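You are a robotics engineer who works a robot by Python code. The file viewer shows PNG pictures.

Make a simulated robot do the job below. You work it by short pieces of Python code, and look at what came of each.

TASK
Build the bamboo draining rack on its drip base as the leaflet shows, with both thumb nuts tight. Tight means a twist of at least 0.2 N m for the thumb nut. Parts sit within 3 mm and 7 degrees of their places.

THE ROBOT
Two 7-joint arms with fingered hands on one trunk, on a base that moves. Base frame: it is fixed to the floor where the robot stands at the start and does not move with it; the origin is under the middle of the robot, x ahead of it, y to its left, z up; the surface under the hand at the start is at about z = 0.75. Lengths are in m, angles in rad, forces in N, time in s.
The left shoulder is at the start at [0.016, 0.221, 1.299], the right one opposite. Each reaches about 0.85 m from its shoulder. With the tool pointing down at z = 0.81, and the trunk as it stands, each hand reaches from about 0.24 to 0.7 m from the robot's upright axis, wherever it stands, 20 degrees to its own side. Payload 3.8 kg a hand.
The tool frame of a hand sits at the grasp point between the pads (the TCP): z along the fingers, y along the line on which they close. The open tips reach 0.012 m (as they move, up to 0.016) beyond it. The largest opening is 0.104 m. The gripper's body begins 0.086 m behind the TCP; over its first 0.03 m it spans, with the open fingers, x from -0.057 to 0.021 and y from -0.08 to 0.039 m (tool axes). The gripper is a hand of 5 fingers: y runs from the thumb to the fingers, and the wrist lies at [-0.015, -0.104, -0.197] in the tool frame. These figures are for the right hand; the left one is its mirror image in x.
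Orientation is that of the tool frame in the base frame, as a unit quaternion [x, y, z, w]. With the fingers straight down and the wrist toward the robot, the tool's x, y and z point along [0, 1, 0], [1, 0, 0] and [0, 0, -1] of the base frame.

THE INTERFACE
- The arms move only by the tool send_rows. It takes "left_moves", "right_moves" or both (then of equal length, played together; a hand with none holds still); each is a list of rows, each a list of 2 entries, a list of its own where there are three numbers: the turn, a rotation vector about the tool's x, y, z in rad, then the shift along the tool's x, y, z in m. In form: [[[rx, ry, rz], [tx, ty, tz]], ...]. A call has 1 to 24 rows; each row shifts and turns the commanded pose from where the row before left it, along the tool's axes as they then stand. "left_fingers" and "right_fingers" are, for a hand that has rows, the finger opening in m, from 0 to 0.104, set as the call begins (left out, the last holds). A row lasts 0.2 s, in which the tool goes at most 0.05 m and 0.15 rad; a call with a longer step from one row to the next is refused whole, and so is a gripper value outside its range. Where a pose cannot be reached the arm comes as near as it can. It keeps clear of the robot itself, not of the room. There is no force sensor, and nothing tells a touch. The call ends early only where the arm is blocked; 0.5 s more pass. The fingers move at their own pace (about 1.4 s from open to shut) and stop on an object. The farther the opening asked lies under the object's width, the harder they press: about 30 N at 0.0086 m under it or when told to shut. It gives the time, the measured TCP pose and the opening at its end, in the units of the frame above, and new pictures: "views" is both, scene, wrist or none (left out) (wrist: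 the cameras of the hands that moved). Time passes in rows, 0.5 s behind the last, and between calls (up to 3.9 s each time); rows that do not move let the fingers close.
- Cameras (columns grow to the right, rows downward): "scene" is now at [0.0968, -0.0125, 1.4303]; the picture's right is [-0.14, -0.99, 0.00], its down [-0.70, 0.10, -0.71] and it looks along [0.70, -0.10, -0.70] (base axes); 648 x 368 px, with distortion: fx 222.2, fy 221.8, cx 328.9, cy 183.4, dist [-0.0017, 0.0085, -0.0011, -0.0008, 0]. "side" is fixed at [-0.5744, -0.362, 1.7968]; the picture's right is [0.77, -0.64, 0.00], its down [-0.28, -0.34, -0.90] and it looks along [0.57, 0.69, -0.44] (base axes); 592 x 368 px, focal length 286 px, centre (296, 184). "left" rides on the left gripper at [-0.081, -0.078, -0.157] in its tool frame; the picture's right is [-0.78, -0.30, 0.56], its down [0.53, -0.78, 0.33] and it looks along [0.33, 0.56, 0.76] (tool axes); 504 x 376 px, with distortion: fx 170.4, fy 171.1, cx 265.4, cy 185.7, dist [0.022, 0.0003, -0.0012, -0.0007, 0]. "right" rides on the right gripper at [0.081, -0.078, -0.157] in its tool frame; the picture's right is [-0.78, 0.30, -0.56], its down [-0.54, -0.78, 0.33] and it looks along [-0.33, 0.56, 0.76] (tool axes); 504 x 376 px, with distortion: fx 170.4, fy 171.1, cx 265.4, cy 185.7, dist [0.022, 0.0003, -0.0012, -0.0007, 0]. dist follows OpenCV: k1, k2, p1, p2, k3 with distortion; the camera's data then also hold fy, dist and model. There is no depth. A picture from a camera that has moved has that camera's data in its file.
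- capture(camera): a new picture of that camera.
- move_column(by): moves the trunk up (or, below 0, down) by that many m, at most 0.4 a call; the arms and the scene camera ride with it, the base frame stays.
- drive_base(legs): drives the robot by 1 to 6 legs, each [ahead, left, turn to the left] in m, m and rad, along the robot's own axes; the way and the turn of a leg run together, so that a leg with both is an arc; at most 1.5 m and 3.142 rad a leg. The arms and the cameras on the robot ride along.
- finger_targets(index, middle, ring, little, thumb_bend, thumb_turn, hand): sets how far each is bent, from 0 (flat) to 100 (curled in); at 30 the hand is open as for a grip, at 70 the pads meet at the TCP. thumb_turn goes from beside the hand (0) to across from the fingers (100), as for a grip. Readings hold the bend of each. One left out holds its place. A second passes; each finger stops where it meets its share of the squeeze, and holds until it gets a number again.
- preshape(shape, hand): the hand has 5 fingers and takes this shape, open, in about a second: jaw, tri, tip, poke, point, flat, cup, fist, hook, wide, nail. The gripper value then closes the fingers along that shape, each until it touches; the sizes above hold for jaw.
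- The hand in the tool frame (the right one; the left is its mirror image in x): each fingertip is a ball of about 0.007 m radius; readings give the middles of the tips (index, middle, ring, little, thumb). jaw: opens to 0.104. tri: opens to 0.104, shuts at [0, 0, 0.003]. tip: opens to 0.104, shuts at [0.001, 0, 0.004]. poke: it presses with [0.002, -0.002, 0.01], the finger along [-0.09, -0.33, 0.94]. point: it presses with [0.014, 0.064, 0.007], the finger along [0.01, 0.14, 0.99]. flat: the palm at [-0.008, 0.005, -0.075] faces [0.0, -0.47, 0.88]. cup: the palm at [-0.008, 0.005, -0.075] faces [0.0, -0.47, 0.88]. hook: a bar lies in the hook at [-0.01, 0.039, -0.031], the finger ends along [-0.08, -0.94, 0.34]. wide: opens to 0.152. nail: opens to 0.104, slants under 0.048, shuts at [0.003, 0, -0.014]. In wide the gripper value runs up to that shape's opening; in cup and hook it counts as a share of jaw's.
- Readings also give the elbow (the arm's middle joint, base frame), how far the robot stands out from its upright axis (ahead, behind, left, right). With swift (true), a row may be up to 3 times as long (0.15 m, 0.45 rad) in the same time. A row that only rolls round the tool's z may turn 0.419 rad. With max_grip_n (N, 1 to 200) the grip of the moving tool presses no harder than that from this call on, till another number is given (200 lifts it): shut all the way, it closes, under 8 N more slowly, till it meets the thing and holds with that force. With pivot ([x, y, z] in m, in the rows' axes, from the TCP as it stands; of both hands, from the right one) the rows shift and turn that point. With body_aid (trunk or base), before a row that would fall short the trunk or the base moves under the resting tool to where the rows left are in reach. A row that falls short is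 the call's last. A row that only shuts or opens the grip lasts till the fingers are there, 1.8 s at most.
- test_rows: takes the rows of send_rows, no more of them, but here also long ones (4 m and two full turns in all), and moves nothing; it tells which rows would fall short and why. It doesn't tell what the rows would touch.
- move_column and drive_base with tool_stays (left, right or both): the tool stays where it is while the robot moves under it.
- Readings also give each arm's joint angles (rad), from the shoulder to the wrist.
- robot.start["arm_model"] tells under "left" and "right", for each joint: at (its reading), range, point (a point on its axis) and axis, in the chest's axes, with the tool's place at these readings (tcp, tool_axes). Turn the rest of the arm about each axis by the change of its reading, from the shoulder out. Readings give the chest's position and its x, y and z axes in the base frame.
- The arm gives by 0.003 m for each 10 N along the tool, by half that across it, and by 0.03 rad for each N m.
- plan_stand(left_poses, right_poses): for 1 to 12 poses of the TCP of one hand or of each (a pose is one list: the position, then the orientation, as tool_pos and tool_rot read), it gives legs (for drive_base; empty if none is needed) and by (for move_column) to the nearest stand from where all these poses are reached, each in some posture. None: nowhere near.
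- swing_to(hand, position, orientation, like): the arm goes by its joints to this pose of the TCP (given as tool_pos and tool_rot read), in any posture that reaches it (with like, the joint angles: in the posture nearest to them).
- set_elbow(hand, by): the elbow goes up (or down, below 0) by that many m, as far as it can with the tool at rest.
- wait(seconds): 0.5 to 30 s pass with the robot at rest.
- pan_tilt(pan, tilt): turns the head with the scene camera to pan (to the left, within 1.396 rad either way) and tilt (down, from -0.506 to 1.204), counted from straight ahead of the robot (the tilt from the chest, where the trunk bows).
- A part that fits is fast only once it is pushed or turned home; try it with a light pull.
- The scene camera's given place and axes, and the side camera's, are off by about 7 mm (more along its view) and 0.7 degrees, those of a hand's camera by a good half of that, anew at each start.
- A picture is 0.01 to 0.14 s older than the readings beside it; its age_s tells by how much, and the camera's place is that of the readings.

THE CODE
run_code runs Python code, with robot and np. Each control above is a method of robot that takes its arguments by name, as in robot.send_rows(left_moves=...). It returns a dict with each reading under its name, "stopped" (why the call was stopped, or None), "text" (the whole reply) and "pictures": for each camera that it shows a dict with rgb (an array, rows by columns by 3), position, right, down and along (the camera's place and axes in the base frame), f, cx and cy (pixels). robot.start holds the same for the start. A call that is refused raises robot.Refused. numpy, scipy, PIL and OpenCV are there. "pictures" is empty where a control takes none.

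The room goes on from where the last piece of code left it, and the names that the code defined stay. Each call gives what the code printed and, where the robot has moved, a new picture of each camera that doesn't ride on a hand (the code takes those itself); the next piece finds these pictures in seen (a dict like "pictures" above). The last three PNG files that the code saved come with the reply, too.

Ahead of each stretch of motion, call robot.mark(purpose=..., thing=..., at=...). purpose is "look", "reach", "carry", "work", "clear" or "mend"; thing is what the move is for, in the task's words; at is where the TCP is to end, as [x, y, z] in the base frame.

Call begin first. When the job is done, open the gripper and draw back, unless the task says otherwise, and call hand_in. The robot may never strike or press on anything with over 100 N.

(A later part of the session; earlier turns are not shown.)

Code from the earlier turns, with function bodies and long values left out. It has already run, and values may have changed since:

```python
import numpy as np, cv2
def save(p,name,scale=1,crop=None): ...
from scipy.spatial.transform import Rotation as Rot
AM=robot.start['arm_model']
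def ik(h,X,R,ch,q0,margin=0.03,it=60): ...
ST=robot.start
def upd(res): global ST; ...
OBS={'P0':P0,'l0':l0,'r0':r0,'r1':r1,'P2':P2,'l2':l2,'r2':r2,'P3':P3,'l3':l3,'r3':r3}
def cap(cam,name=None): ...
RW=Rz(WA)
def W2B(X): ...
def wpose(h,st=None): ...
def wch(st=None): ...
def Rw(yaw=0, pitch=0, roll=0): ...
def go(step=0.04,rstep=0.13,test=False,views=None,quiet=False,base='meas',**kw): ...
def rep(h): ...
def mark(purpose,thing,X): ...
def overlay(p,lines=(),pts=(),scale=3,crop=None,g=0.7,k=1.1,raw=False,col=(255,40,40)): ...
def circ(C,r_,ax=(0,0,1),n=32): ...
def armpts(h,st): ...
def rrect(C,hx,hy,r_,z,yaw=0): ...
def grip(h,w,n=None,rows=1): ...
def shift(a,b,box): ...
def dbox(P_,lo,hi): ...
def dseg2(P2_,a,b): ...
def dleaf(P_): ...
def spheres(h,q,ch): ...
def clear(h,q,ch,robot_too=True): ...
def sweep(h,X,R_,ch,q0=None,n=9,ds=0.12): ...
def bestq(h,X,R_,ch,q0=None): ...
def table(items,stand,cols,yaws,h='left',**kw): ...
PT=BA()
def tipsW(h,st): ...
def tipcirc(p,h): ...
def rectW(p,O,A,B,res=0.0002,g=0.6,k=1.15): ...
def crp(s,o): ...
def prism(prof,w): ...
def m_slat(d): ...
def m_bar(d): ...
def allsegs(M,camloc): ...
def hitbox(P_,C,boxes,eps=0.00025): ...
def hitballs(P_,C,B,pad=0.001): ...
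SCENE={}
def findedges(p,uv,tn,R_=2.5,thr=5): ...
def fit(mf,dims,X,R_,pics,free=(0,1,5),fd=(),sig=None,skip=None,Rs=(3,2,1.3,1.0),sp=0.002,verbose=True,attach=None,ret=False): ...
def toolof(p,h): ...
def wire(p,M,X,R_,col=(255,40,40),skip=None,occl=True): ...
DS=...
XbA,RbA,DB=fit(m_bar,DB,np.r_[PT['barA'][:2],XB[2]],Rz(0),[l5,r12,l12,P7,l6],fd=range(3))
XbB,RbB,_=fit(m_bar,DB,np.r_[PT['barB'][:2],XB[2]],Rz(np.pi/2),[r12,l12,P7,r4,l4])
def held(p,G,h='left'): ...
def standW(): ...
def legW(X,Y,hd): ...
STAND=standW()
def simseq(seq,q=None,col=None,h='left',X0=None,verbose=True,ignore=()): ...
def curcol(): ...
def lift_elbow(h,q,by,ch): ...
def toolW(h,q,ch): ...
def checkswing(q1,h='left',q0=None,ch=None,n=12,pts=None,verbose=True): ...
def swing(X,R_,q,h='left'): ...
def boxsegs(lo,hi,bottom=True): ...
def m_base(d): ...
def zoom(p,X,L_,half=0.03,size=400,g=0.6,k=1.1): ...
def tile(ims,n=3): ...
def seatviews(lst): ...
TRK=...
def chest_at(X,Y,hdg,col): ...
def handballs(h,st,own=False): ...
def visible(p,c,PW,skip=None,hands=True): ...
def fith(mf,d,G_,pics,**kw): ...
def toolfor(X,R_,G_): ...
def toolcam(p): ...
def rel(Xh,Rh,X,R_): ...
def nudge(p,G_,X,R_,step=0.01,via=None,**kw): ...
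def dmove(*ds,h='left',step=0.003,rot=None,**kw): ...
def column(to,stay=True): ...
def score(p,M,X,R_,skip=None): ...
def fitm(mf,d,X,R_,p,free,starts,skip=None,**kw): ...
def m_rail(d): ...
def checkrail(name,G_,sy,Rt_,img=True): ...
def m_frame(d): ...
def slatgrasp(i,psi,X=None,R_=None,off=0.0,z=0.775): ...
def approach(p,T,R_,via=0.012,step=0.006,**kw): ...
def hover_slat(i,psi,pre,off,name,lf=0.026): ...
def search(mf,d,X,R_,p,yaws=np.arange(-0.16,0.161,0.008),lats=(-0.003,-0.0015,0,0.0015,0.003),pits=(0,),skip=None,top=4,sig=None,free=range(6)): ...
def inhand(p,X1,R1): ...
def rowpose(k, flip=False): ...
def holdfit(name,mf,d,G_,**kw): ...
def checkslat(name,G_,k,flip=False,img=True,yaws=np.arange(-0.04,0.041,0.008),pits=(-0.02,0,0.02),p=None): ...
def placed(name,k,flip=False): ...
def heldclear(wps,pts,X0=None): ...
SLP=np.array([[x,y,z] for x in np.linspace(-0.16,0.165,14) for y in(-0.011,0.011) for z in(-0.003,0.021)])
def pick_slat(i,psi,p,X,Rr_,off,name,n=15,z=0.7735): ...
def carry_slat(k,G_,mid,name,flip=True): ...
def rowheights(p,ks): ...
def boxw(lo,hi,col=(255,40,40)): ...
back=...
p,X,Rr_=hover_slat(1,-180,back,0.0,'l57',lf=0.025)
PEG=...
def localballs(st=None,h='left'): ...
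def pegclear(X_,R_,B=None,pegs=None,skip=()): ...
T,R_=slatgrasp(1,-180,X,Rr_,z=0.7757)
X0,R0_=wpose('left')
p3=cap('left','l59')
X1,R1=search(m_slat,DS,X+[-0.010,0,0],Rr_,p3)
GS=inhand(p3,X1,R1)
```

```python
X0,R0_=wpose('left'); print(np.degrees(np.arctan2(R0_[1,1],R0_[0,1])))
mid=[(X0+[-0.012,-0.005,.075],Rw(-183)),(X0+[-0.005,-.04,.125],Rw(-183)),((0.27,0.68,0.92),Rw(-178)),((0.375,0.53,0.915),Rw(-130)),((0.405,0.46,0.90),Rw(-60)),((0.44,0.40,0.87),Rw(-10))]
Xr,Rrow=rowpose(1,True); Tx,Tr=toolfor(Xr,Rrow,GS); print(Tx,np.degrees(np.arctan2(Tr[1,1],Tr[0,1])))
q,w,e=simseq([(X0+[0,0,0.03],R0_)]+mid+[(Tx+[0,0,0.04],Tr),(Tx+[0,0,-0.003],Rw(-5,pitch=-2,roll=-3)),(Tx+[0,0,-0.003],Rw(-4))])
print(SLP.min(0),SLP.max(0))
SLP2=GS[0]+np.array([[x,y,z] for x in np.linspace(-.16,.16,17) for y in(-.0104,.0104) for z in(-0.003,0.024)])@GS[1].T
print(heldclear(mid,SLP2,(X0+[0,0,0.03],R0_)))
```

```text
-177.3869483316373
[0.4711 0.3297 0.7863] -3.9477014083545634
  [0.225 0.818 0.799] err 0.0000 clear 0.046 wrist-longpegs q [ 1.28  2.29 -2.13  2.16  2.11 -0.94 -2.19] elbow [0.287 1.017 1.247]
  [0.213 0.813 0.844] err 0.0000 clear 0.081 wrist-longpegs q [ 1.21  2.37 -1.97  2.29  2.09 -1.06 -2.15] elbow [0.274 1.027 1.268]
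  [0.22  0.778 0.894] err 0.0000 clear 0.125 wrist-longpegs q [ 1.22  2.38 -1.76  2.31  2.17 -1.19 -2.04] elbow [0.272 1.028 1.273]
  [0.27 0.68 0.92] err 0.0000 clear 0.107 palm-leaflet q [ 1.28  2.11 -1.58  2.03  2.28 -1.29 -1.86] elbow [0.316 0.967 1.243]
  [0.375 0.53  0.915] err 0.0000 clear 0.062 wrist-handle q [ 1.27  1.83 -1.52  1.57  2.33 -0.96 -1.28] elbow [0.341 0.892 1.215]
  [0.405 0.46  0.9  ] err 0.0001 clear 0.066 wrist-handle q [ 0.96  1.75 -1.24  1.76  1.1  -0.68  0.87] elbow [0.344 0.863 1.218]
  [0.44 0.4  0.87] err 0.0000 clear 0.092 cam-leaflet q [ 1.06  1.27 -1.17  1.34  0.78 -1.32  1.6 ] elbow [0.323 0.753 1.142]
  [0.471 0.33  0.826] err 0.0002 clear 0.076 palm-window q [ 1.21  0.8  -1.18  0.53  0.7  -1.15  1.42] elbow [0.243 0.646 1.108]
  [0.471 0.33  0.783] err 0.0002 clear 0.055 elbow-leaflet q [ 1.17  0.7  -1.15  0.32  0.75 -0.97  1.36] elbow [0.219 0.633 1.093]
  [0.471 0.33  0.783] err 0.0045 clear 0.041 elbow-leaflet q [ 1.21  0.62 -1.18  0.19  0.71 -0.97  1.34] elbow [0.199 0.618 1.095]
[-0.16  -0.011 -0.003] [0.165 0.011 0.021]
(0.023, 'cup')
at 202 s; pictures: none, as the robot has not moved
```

```python
Tx,Tr=toolfor(Xr+[0,0,0.044],Rrow,GS); Tr=Rw(-5.5,pitch=-2,roll=-2.5)
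wp=[(X0+[-0.003,0,0.03],R0_,0.015)]+mid+[(Tx+[0,0,0.012],Tr),(Tx,Tr)]
simseq(wp+[-0.15,(Tx-[0,0,0.047],Tr)])
assert go(test=True,left=wp)
mark('carry','slat',Tx); go(left=wp); column(-0.15)
p,GS,Xs_,Rs_=checkslat('l60',GS,1,True,yaws=np.arange(-0.12,0.121,0.008),pits=(-0.04,-0.02,0,0.02,0.04))
```

```text
[0.222 0.818 0.799] err 0.0000 clear 0.042 wrist-longpegs q [ 1.27  2.29 -2.13  2.17  2.1  -0.94 -2.18] elbow [0.287 1.017 1.247]
  [0.213 0.813 0.844] err 0.0000 clear 0.082 wrist-longpegs q [ 1.21  2.37 -1.97  2.29  2.09 -1.06 -2.15] elbow [0.274 1.027 1.268]
  [0.22  0.778 0.894] err 0.0000 clear 0.125 wrist-longpegs q [ 1.22  2.38 -1.76  2.31  2.17 -1.19 -2.04] elbow [0.272 1.028 1.273]
  [0.27 0.68 0.92] err 0.0000 clear 0.107 palm-leaflet q [ 1.28  2.11 -1.58  2.03  2.28 -1.29 -1.86] elbow [0.316 0.967 1.243]
  [0.375 0.53  0.915] err 0.0000 clear 0.062 wrist-handle q [ 1.27  1.83 -1.52  1.57  2.33 -0.96 -1.28] elbow [0.341 0.892 1.215]
  [0.405 0.46  0.9  ] err 0.0001 clear 0.066 wrist-handle q [ 0.96  1.75 -1.24  1.76  1.1  -0.68  0.87] elbow [0.344 0.863 1.218]
  [0.44 0.4  0.87] err 0.0000 clear 0.092 cam-leaflet q [ 1.06  1.27 -1.17  1.34  0.78 -1.32  1.6 ] elbow [0.323 0.753 1.142]
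  [0.471 0.33  0.842] err 0.0001 clear 0.073 palm-window q [ 1.19  0.9  -1.15  0.67  0.75 -1.16  1.41] elbow [0.263 0.665 1.114]
  [0.471 0.33  0.83 ] err 0.0000 clear 0.073 palm-window q [ 1.18  0.87 -1.16  0.63  0.75 -1.13  1.41] elbow [0.258 0.661 1.109]
  -0.15 err 0.0002 clear 0.073 palm-window q [ 1.24  1.04 -1.12  0.92  0.76 -1.28  1.44] elbow [0.291 0.679 1.074]
  [0.471 0.33  0.783] err 0.0000 clear 0.062 palm-table q [ 1.19  0.98 -1.14  0.81  0.75 -1.18  1.47] elbow [0.279 0.669 1.058]
TEST 38 rows: ['every row is in reach']
left at [0.4733 0.33   0.8296] err mm [ 2.2  0.3 -0.7] rot mrad [ 2. -1. -1.] grip 0.0131 elbow [0.256 0.659 1.107] q [ 1.17  0.86 -1.11  0.61  0.72 -1.13  1.4 ]
col -0.15 [-0.1705  0.8739  1.1469] 0.148 
left at [0.4747 0.3288 0.8307] err mm [ 3.5 -0.9  0.4] rot mrad [-1. -5. -3.] grip 0.0131 elbow [0.29  0.679 1.075] q [ 1.25  1.04 -1.14  0.9   0.77 -1.27  1.44]
search [0.056, 0.02, 0.0] scores [17.2, 17.2, 17.2, 17.1]
in hand [ 3.8 -0.1 16.6] change [-38.  17.  57.] tilt [ 21. -72.]
fit d [-2.   0.5  1.6  0.   0.  -3.2] dims [260.] sd [0.1 0.1 0.1 0.6] n/med [(284, 0.23)]
left  end off (X,Y,z) mm [-0.1 -1.5 38.8]
right end off (X,Y,z) mm [ 7.4 -1.3 44.1]
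roll -71.0
at 212 s; pictures: scene, side, a.png
```

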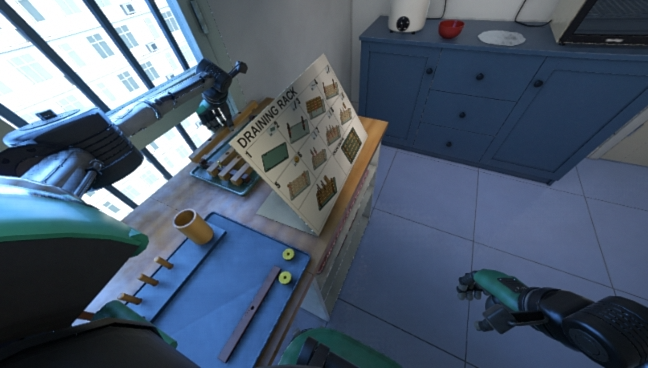

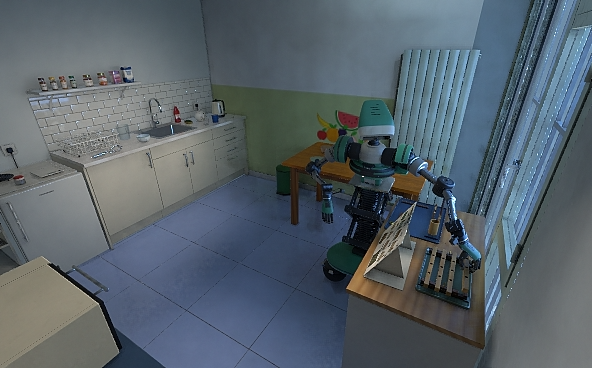

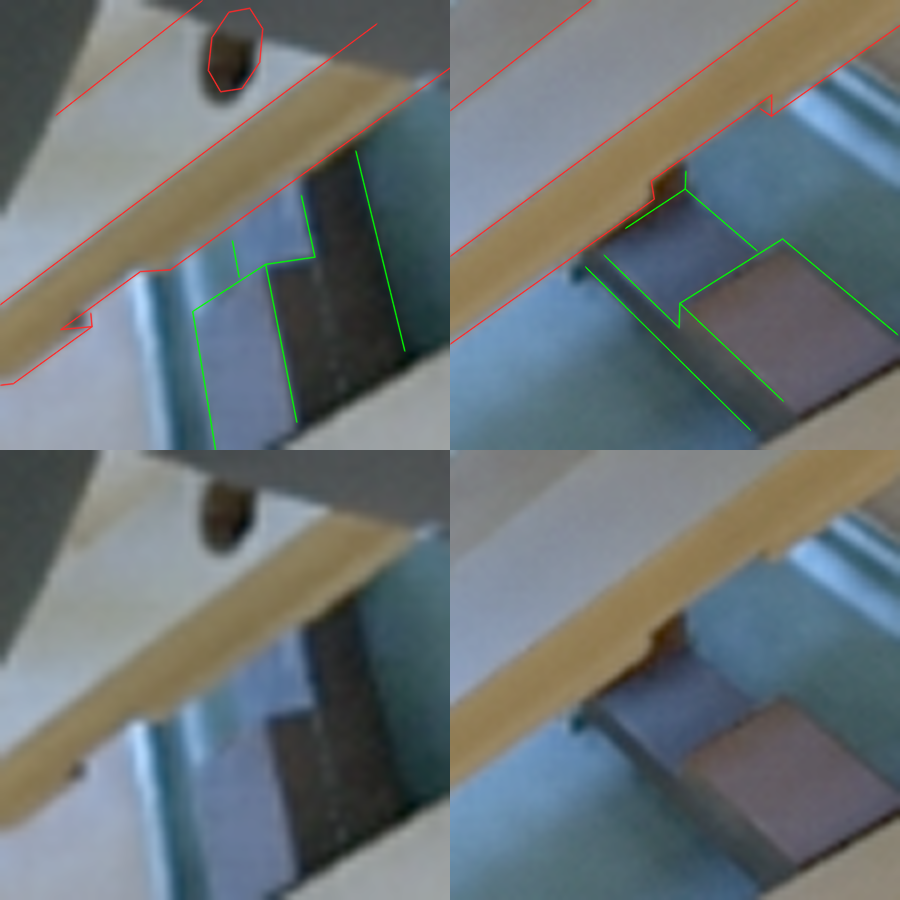

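```python
mark('carry','slat',(0.471,0.33,0.788))
nudge(p,GS,Xs_+[0,0,0.018],Rs_,0.012)
p,GS,Xs_,Rs_=checkslat('l61',GS,1,True)
```

```text
nudge [ -4.9   1.1 -23.6] [ 21. -72. -28.]
left at [0.4693 0.3308 0.8077] err mm [-0.4  0.9  0.6] rot mrad [-2.  3.  5.] grip 0.0131 elbow [0.289 0.677 1.067] q [ 1.21  1.03 -1.17  0.93  0.7  -1.25  1.5 ]
search [0.0, 0.0, 0.0] scores [17.7, 17.7, 17.7, 17.7]
in hand [ 3.8  0.  16.7] change [4. 0. 0.] tilt [-0.  3.]
fit d [-0.6  0.4 -0.3  0.   0.   2. ] dims [260.] sd [0.1 0.1 0.1 0.7] n/med [(239, 0.26)]
left  end off (X,Y,z) mm [ 0.6  0.  18.4]
right end off (X,Y,z) mm [ 0.7  0.  18.3]
roll 3.0
at 213 s; pictures: scene, side, a.png
```

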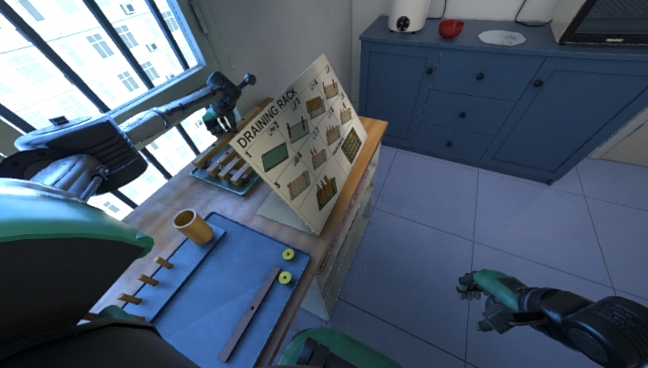

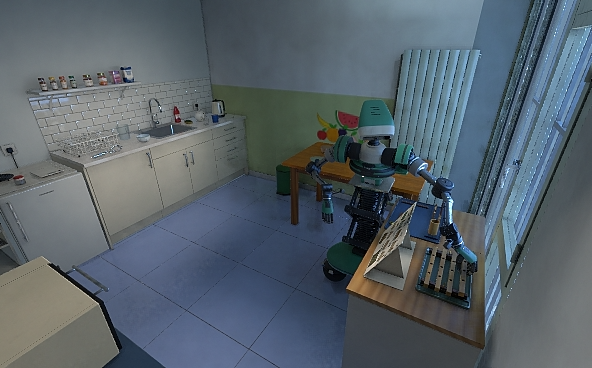

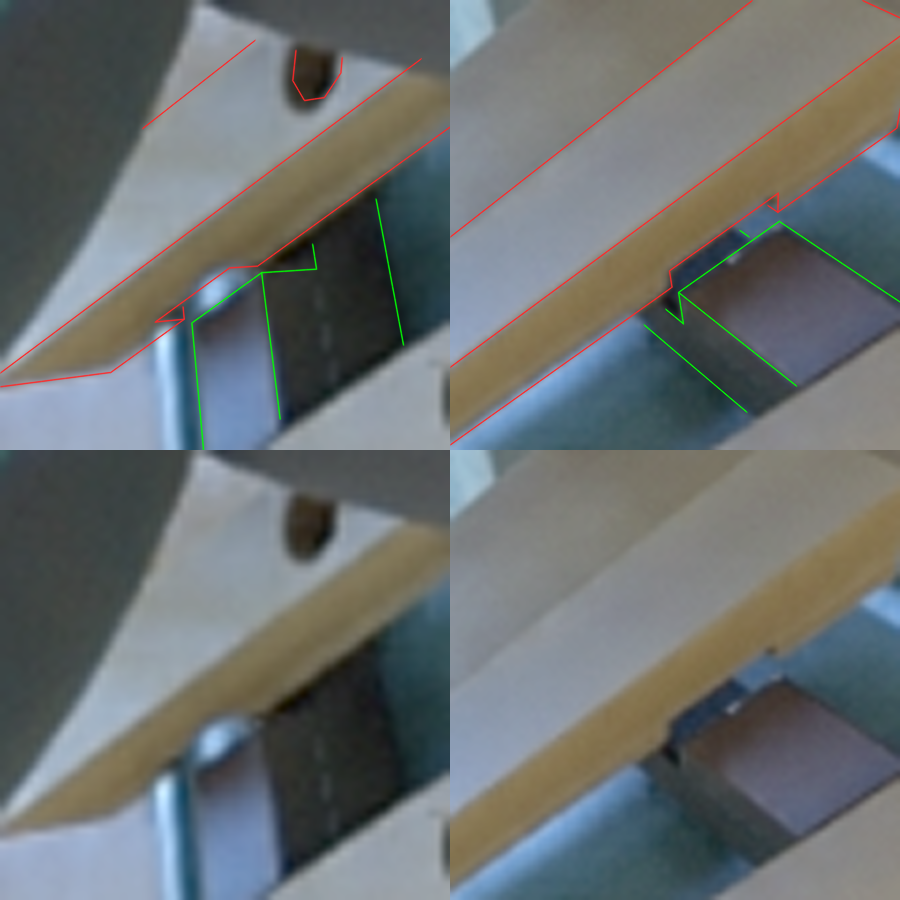

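```python
dmove((-0.0003,0,-0.0215),step=0.004)
p,GS,Xs_,Rs_=checkslat('l62',GS,1,True)
```

```text
left at [0.4691 0.3297 0.7861] err mm [-0.3 -0.2  0.5] rot mrad [ 0.  2. -0.] grip 0.013 elbow [0.278 0.674 1.056] q [ 1.18  0.99 -1.17  0.87  0.68 -1.2   1.51]
search [0.0, 0.0, 0.0] scores [22.3, 22.3, 22.3, 22.2]
in hand [ 4.4 -0.2 16.1] change [-21.   4.  -3.] tilt [ -4. -19.]
fit d [-0.8 -0.4  0.4  0.   0.   1.9] dims [260.] sd [0.1 0.1 0.1 0.9] n/med [(229, 0.26)]
left  end off (X,Y,z) mm [ 0.3  0.  -0.6]
right end off (X,Y,z) mm [ 0.3  0.  -1.8]
roll -19.0
at 215 s; pictures: scene, side, a.png
```

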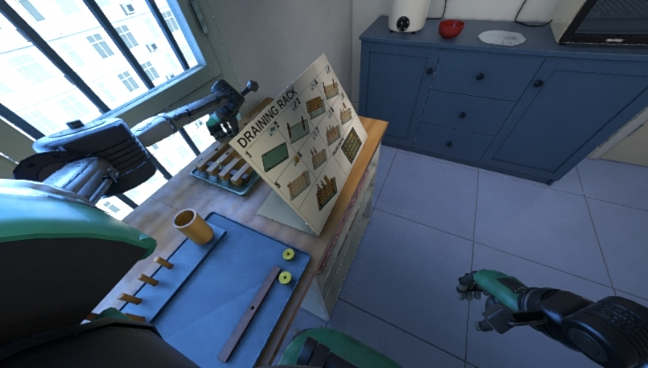

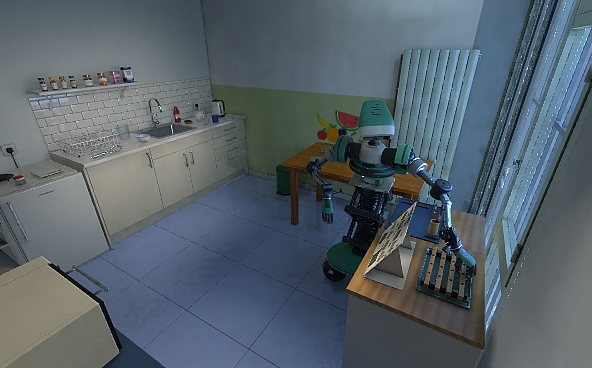

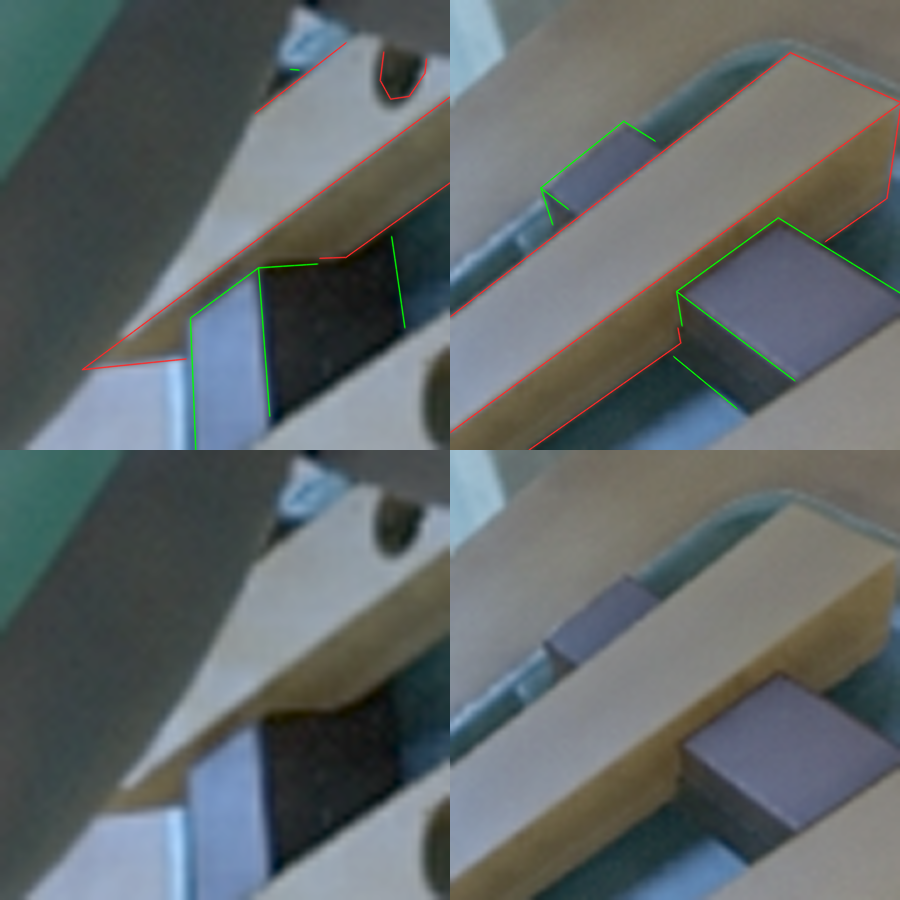

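```python
mark('clear','slat',(0.45,0.36,0.855))
grip('left',0.027)
X0,R0_=wpose('left')
go(left=[(X0+[0,0,0.03],R0_,0.015),((0.45,0.36,0.855),Rw(-10))])
p=placed('l63',1,True); p.pop('occ',None); rowheights(p,(4,3,2,1))
save(overlay(p,[],[],2.5,(100,60,504,376),0.6),'b.png')
```

```text
left grip 0.0256 bend [59.0, 59.0, 59.0, 60.0, 60.0, 100.0] tips [[-6.2, 21.3, 4.4], [11.3, 21.2, 3.7], [27.4, 21.0, 0.8], [42.1, 23.3, -12.9], [-0.1, -21.2, 2.5]]
left at [0.4507 0.3584 0.8554] err mm [ 0.7 -1.6  0.4] rot mrad [-3. -5. -4.] grip 0.0261 elbow [0.314 0.719 1.089] q [ 1.19  1.21 -1.1   1.24  0.76 -1.38  1.48]
fit d [-1.2 -0.3  0.6  0.   0.  -4.8] dims [260.] sd [0.1 0.1 0.1 0.4] n/med [(323, 0.2)]
left  end off (X,Y,z) mm [-0.3  0.3  0.2]
right end off (X,Y,z) mm [-1.   0.3  0.7]
roll -11.0
4 [[-74.7, 130.6, 23.6], [-66.9, -126.6, 60.9]]
3 [[-24.5, 131.6, 33.7], [-24.6, -128.4, 32.4]]
2 [[24.0, 130.5, 34.6], [23.9, -129.5, 34.5]]
1 [[71.8, 130.5, 36.3], [71.2, -129.5, 37.2]]
at 218 s; pictures: scene, side, a.png, b.png
```

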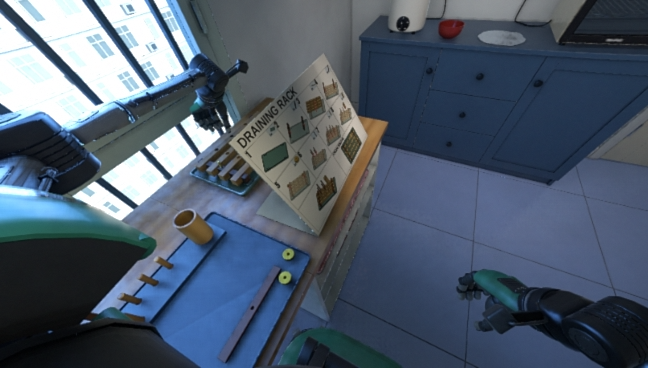

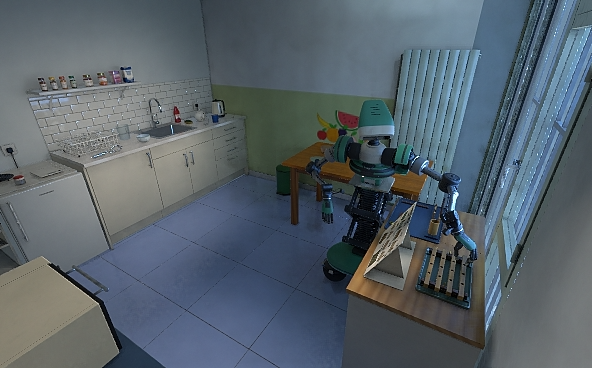

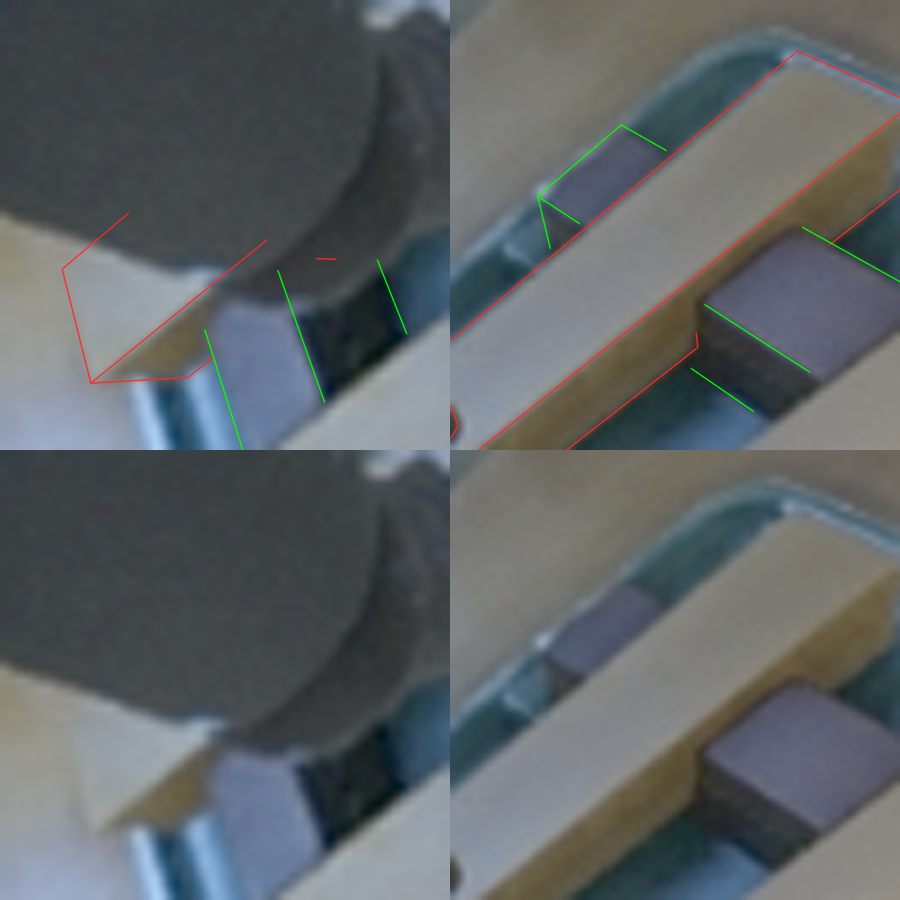

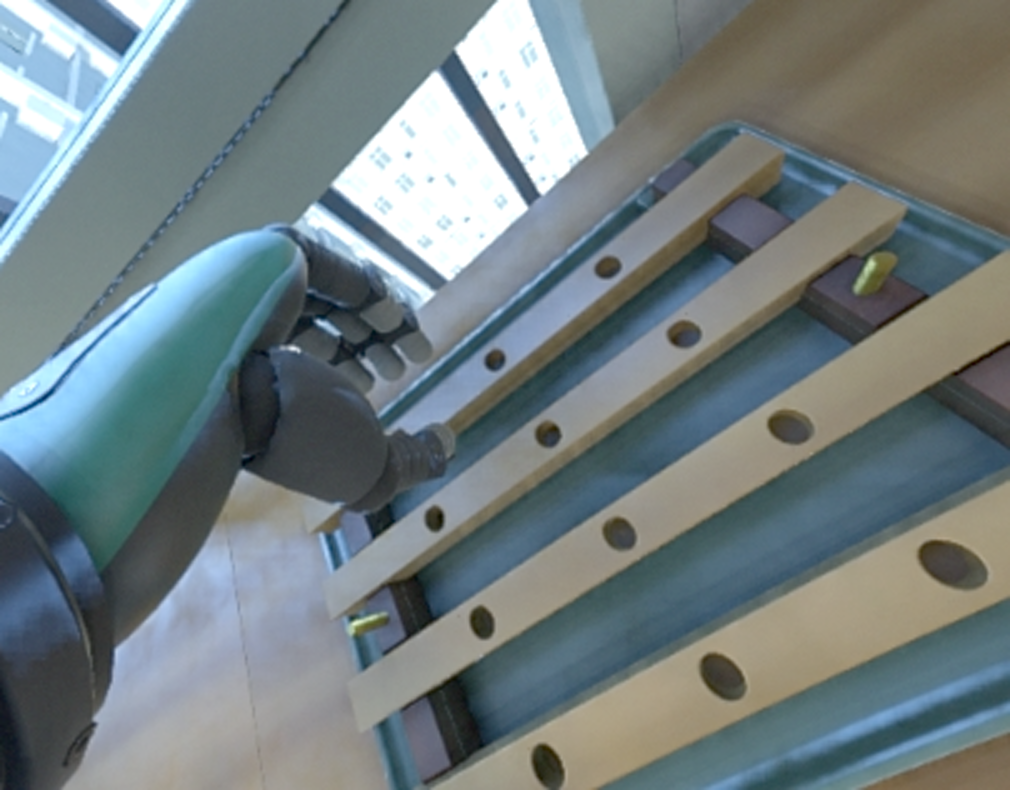

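```python
print(np.round(AM['left']['range'],2).tolist()); print(sorted(TRK)); print(STAND,standW())
print(XbA,np.degrees(np.arctan2(RbA[1,0],RbA[0,0])),XbB,np.degrees(np.arctan2(RbB[1,0],RbB[0,0])))
def poseB(X_,R_): return list(W2B(X_))+list(Rot.from_matrix(RW@R_).as_quat())
for psi in(-90,-270):
    r_=robot.plan_stand(left_poses=[poseB((0.145,0.996,0.765),Rw(psi)),poseB((0.145,0.996,0.82),Rw(psi))]); print(psi,[l for l in r_['text'].split('\n') if 'fingertips' not in l][:3])
rng=np.random.default_rng(0); rg=np.array(AM['left']['range'])
def allq(X_,R_,ch,n=25):
    out=[]
    for i in range(n):
        q,e=ik('left',np.array(X_,float),R_,ch,rg[:,0]+(rg[:,1]-rg[:,0])*rng.uniform(0.1,0.9,7),it=80)
        if e<1e-3: out.append((clear('left',q,ch),q))
    return sorted(out,key=lambda t:-t[0][0])
for col in(-0.1,0,0.08):
  for psi in(-90,-270):
    o=allq((0.15,0.996,0.765),Rw(psi),chest_at(*STAND,col)); print(col,psi,len(o))
    for c,q in o[:4]: print('    ',round(c[0],3),c[1],q.round(2))
```

```text
[[-1.15, 2.97], [-0.4, 2.57], [-2.57, 2.57], [0.03, 2.51], [-2.86, 2.86], [-2.01, 2.01], [-3.0, 3.0]]
[(-0.37, 0.115, 0.5, 0.895), (-0.29, 0.078, 0.368, 0.9905), (-0.278, 0.0719, 0.3457, 1.0045), (-0.18, 0.0258, 0.187, 1.1153), (-0.1, 1.645950878925717e-07, 0.09233113182542008, 1.1993), (0, -0.021, 0.022, 1.3), (0.087, -0.021, 0.022, 1.387)]
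[ -0.1701   0.8888 -89.7381] [ -0.1726   0.8848 -89.8855]
[0.1367 0.996  0.7534] -0.3684929065288333 [0.0817 0.7387 0.7534] 89.82761187514257
-90 ['legs: []', 'by: 0.0']
-270 ['legs: []', 'by: 0.2']
-0.1 -90 8
     0.045 palm-table [ 2.94  1.7   1.02  2.1   1.67  1.54 -0.64]
     0.045 palm-table [ 1.51  1.75  2.53  2.1  -1.6  -1.35  2.49]
     0.045 palm-table [ 0.18  1.39 -2.54  2.1  -1.42 -1.61  2.51]
     0.045 palm-table [ 0.18  1.39 -2.54  2.1  -1.42 -1.61  2.51]
-0.1 -270 0
0 -90 17
     0.045 palm-table [-0.29  1.25 -1.9   1.84  1.82  1.37 -0.59]
     0.045 palm-table [ 2.56  1.88  1.58  1.84  1.75  1.29 -0.61]
     0.045 palm-table [ 1.95  1.96  2.3   1.84  1.58  1.1  -0.63]
     0.045 palm-table [-0.7   1.26 -1.42  1.84  1.72  1.26 -0.61]
0 -270 17
     0.045 palm-table [-1.08  1.22 -0.42  2.15  0.72 -1.1  -2.35]
     0.045 palm-table [ 2.21  1.84  2.54  2.15  0.74 -1.04 -2.28]
     0.045 palm-table [-0.55  1.39 -1.03  2.15  0.76 -0.97 -2.19]
     0.045 palm-table [-0.06  1.41 -1.55  2.15 -2.37  0.91  1.02]
0.08 -90 20
     0.045 palm-table [-0.5   1.05 -1.55  1.53 -1.38 -1.19  2.62]
     0.045 palm-table [ 2.02  2.28  2.5   1.53 -1.81 -0.82  2.63]
     0.045 palm-table [ 0.11  0.9  -2.4   1.53 -1.02 -1.49  2.74]
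     0.045 palm-table [ 0.14  0.88 -2.46  1.53  2.15  1.52 -0.38]
0.08 -270 16
     0.045 palm-table [-1.04  0.33  0.02  1.83 -2.83  1.41  0.06]
     0.045 palm-table [-1.04  0.34  0.02  1.83 -2.82  1.41  0.07]
     0.045 palm-table [-1.04  0.34  0.02  1.83 -2.83  1.41  0.07]
     0.045 palm-table [ 2.78  1.99  1.97  1.83 -2.34  0.94  0.82]
at 218 s; pictures: scene, side
```

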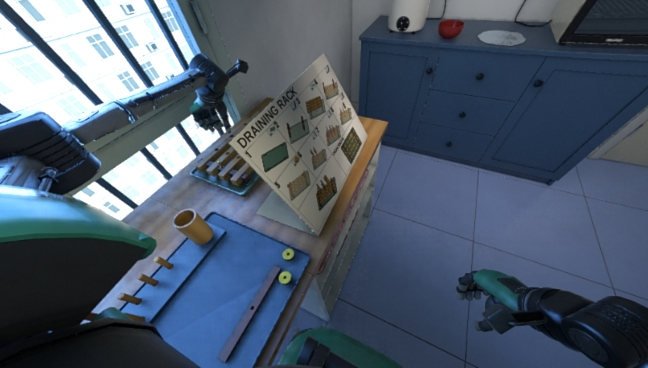

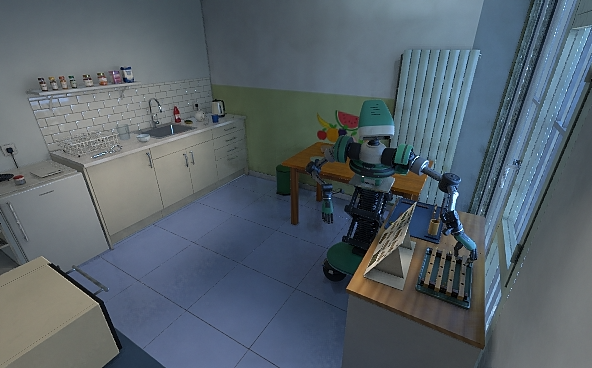

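```python
back=[((0.42,0.42,0.885),Rw(-30)),((0.39,0.47,0.905),Rw(-70)),((0.375,0.53,0.92),Rw(-130)),((0.28,0.68,0.92),Rw(-175))]
for col in(0.0,0.08):
    print('col',col)
    q,w,e=simseq([col]+back+[((0.19,0.80,0.88),Rw(-200)),((0.15,0.90,0.85),Rw(-240)),((0.128,0.996,0.80),Rw(-270)),((0.128,0.996,0.764),Rw(-270))])
```

```text
col 0.0
  0.0 err 0.0001 clear 0.095 palm-window q [ 1.01  0.75 -1.22  0.49  0.71 -0.97  1.44] elbow [0.231 0.671 1.181]
  [0.42  0.42  0.885] err 0.0001 clear 0.101 palm-window q [ 0.83  1.26 -1.24  1.32  0.72 -0.94  1.48] elbow [0.321 0.781 1.226]
  [0.39  0.47  0.905] err 0.0002 clear 0.084 cam-leaflet q [ 0.75  1.57 -1.31  1.59  1.02 -0.43  0.8 ] elbow [0.343 0.847 1.283]
  [0.375 0.53  0.92 ] err 0.0001 clear 0.063 wrist-handle q [ 0.84  1.62 -1.41  1.37  2.54 -0.78 -1.52] elbow [0.344 0.857 1.292]
  [0.28 0.68 0.92] err 0.0000 clear 0.060 wrist-handle q [ 0.78  1.87 -1.52  1.82  2.44 -0.98 -2.08] elbow [0.339 0.91  1.342]
  [0.19 0.8  0.88] err 0.0000 clear 0.115 wrist-handle q [ 0.64  1.92 -1.66  2.17  2.14 -0.79 -2.26] elbow [0.335 0.916 1.357]
  [0.15 0.9  0.85] err 0.0000 clear 0.112 palm-self q [ 0.44  1.77 -1.71  2.35  1.43 -0.83 -2.2 ] elbow [0.343 0.888 1.326]
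  [0.128 0.996 0.8  ] err 0.0000 clear 0.080 palm-table q [ 0.25  1.45 -1.88  2.3   0.72 -0.96 -2.  ] elbow [0.338 0.867 1.237]
  [0.128 0.996 0.764] err 0.0000 clear 0.044 palm-table q [ 0.25  1.35 -1.88  2.17  0.75 -0.92 -2.01] elbow [0.33  0.86  1.207]
col 0.08
  0.08 err 0.0432 clear 0.095 palm-window q [ 1.15  0.67 -2.42  0.46  1.63 -0.63  1.68] elbow [0.218 0.663 1.257]
  [0.42  0.42  0.885] err 0.0054 clear 0.103 cam-leaflet q [ 1.47  0.94 -2.53  1.06  1.   -0.52  1.92] elbow [0.278 0.691 1.333]
  [0.39  0.47  0.905] err 0.0001 clear 0.084 cam-leaflet q [ 1.62  1.3  -2.54  1.38  0.43 -0.18  1.64] elbow [0.329 0.777 1.357]
  [0.375 0.53  0.92 ] err 0.0002 clear 0.064 wrist-handle q [ 1.37  1.4  -2.24  1.16 -0.18  0.7   1.28] elbow [0.335 0.806 1.346]
  [0.28 0.68 0.92] err 0.0000 clear 0.061 wrist-handle q [ 1.41  1.69 -2.24  1.63 -0.74  0.91  0.99] elbow [0.344 0.888 1.364]
  [0.19 0.8  0.88] err 0.0000 clear 0.115 wrist-handle q [ 1.26  1.71 -2.36  1.94 -1.07  0.73  0.87] elbow [0.343 0.897 1.366]
  [0.15 0.9  0.85] err 0.0000 clear 0.112 palm-self q [ 1.11  1.47 -2.48  2.08 -1.7   0.69  0.96] elbow [0.34  0.842 1.337]
  [0.128 0.996 0.8  ] err 0.0001 clear 0.080 palm-table q [ 0.78  1.05 -2.52  1.99 -2.34  0.69  1.36] elbow [0.296 0.779 1.247]
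  [0.128 0.996 0.764] err 0.0000 clear 0.044 palm-table q [ 0.71  0.94 -2.5   1.84 -2.27  0.61  1.35] elbow [0.277 0.771 1.22 ]
at 218 s; pictures: none, as the robot has not moved
```

```python
mark('reach','clamp bar',(0.128,0.996,0.765))
column(0.0)
res=upd(robot.preshape(shape='tri',hand='left')); print(ST['left_bend'],(np.array(ST['left_fingertips'])*1e3).round(1).tolist())
toA=back+[((0.19,0.80,0.88),Rw(-200)),((0.15,0.90,0.85),Rw(-240)),((0.130,0.996,0.80),Rw(-270))]
simseq(toA+[((0.130,0.996,0.764),Rw(-270))])
go(test=True,left=toA+[((0.130,0.996,0.764),Rw(-270))])
save(overlay(cap('left'),[],[],2,None,0.6),'a.png')
```

```text
col 0.0 [-0.1703  0.9095  1.299 ] 0.021 
left at [0.4514 0.3608 0.8554] err mm [1.4 0.8 0.4] rot mrad [ 1. -2. -4.] grip 0.0261 elbow [0.231 0.675 1.184] q [ 1.02  0.76 -1.25  0.51  0.74 -0.97  1.44]
[30.0, 30.0, 93.0, 94.0, 35.0, 98.0] [[-7.8, 58.3, 3.0], [8.7, 58.9, 4.2], [24.8, -7.7, -52.1], [36.6, -9.0, -58.1], [-0.4, -57.7, 0.6]]
  [0.42  0.42  0.885] err 0.0001 clear 0.101 palm-window q [ 0.86  1.26 -1.27  1.32  0.73 -0.93  1.48] elbow [0.321 0.78  1.228]
  [0.39  0.47  0.905] err 0.0002 clear 0.084 cam-leaflet q [ 0.78  1.57 -1.34  1.59  1.02 -0.43  0.8 ] elbow [0.343 0.847 1.283]
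  [0.375 0.53  0.92 ] err 0.0001 clear 0.063 wrist-handle q [ 0.87  1.62 -1.45  1.37  2.54 -0.78 -1.52] elbow [0.344 0.858 1.291]
  [0.28 0.68 0.92] err 0.0000 clear 0.060 wrist-handle q [ 0.81  1.87 -1.54  1.82  2.43 -0.99 -2.07] elbow [0.339 0.912 1.34 ]
  [0.19 0.8  0.88] err 0.0000 clear 0.115 wrist-handle q [ 0.67  1.92 -1.69  2.17  2.13 -0.8  -2.25] elbow [0.335 0.919 1.355]
  [0.15 0.9  0.85] err 0.0000 clear 0.112 palm-self q [ 0.47  1.77 -1.74  2.35  1.43 -0.84 -2.2 ] elbow [0.343 0.89  1.325]
  [0.13  0.996 0.8  ] err 0.0000 clear 0.080 palm-table q [ 0.29  1.46 -1.91  2.3   0.72 -0.95 -2.  ] elbow [0.338 0.866 1.238]
  [0.13  0.996 0.764] err 0.0000 clear 0.044 palm-table q [ 0.28  1.35 -1.91  2.16  0.75 -0.91 -2.01] elbow [0.33  0.858 1.209]
TEST 41 rows: ['every row is in reach']
at 222 s; pictures: scene, side, a.png
```

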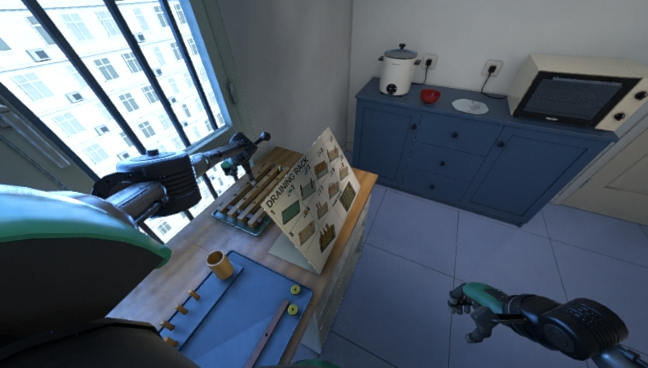

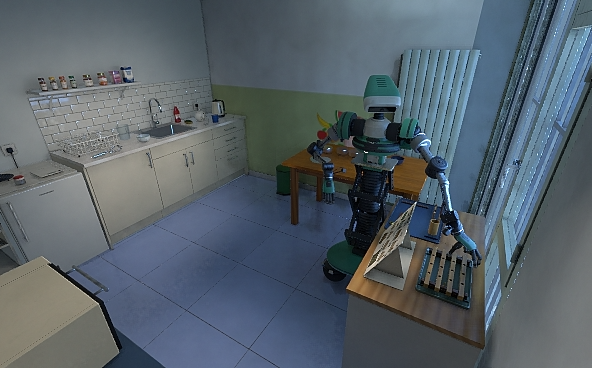

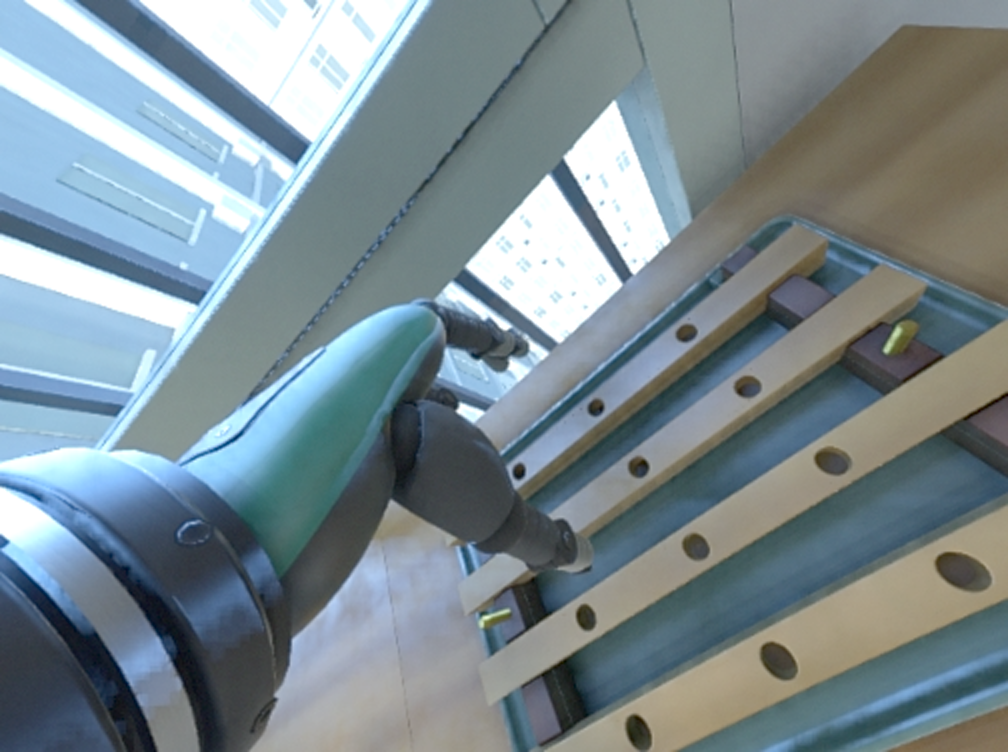

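```python
go(left=toA,lf=0.025)
print(ST['left_bend'],(np.array(ST['left_fingertips'])*1e3).round(1).tolist())
p=cap('left','l64'); SCENE.pop('barA',None)
X,Rr_,_=fit(m_bar,DB,XbA,RbA,[p])
Xd,Rd,dd=fit(m_bar,DB,X,Rr_,[p,OBS['l57'],OBS['l58'],OBS['l50']],fd=(0,1,2))
save(overlay(p,wire(p,m_bar(DB),X,Rr_),[],2.5,None,0.6),'a.png')
```

```text
left at [0.131  0.9968 0.7986] err mm [ 1.   0.8 -1.4] rot mrad [-6. -2. -0.] grip 0.0256 elbow [0.338 0.868 1.237] q [ 0.25  1.47 -1.89  2.3   0.7  -0.95 -2.  ]
[61.0, 61.0, 95.0, 96.0, 60.0, 100.0] [[-8.5, 18.9, 3.6], [8.4, 19.9, 3.8], [24.6, -7.2, -55.3], [36.7, -8.2, -61.2], [-0.6, -21.0, 3.1]]
fit d [-1.2  1.5  0.   0.   0.   2.8] dims [184.3  18.2   7.8] sd [0.1 0.1 1.6] n/med [(184, 0.07)]
fit d [-3.6  1.4  0.   0.   0.   1.5] dims [192.9  18.2   2.1] sd [0.2 0.1 0.6 0.4 0.1 0.2] n/med [(193, 0.76), (319, 0.19), (317, 0.25), (187, 0.4)]
at 233 s; pictures: scene, side, a.png
```

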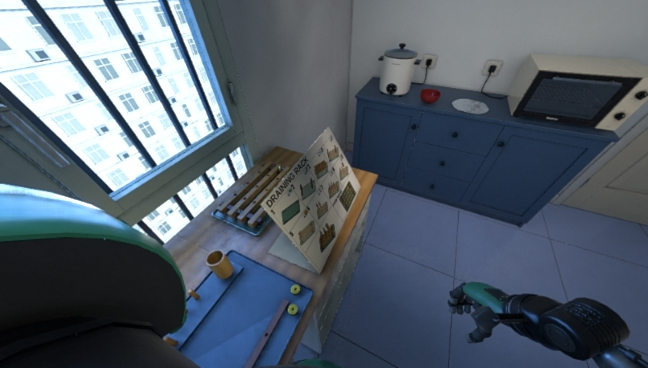

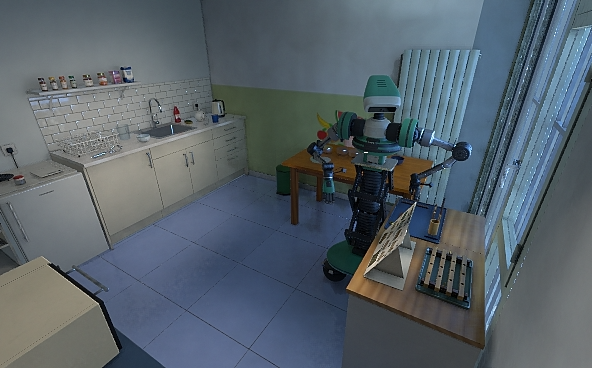

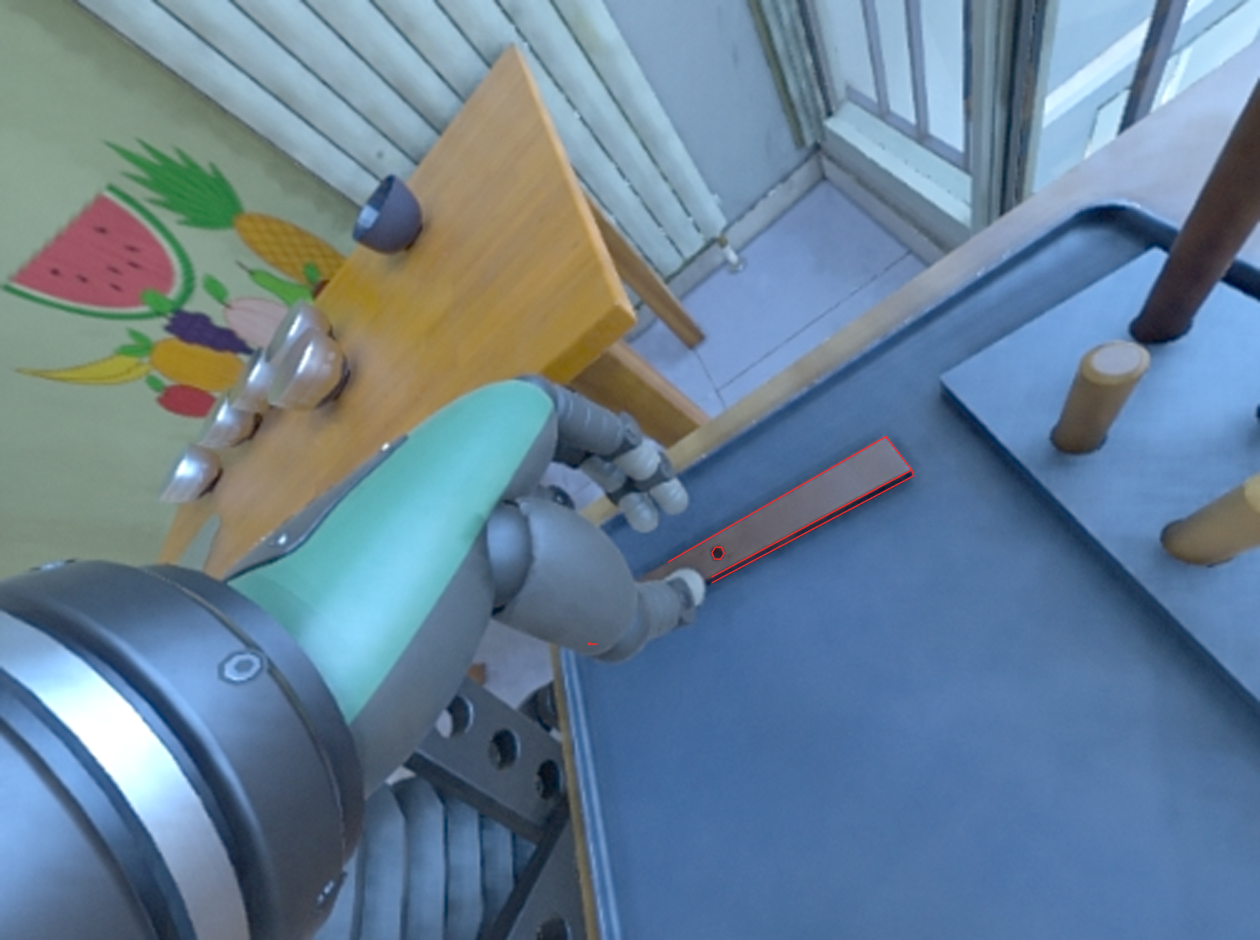

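```python
def bargrasp(X_,R_,psi,z=0.7628,hx=-0.003):
    yaw=np.degrees(np.arctan2(R_[1,0],R_[0,0]))-90; yaw+=180*round((psi-yaw)/180); Rt=Rw(yaw)
    return np.r_[X_[:2],z]-Rt@[hx,-0.0005,0],Rt
T,R_=bargrasp(X,Rr_,-270); approach(p,T,R_,via=0.01,step=0.005)
print((np.array(ST['left_fingertips'])*1e3).round(1).tolist())
p2=cap('left','l65a'); X2,R2,_=fit(m_bar,DB,X,Rr_,[p2],free=(0,1,2,5)); print('bar in tool',inhand(p2,X2,R2)[0])
save(overlay(p2,wire(p2,m_bar(DB),X2,R2),[],5,(200,140,400,290),0.6),'a.png')
```

```text
approach [  2.5   1.  -36.5] [ 5. -0. -2.]
left at [0.1337 0.997  0.7654] err mm [ 0.1 -0.7  3.3] rot mrad [3. 6. 5.] grip 0.026 elbow [0.331 0.862 1.214] q [ 0.24  1.37 -1.88  2.17  0.75 -0.91 -2.02]
[[-8.5, 18.9, 3.6], [8.4, 19.9, 3.8], [24.6, -7.2, -55.3], [36.7, -8.2, -61.2], [-0.6, -21.0, 3.1]]
fit d [ 1.3 -0.5 -0.7  0.   0.  -1.8] dims [184.3  18.2   7.8] sd [0.1 0.2 0.4 1.3] n/med [(193, 0.09)]
bar in tool [-0.0033 -0.0007  0.0121]
at 234 s; pictures: scene, side, a.png
```

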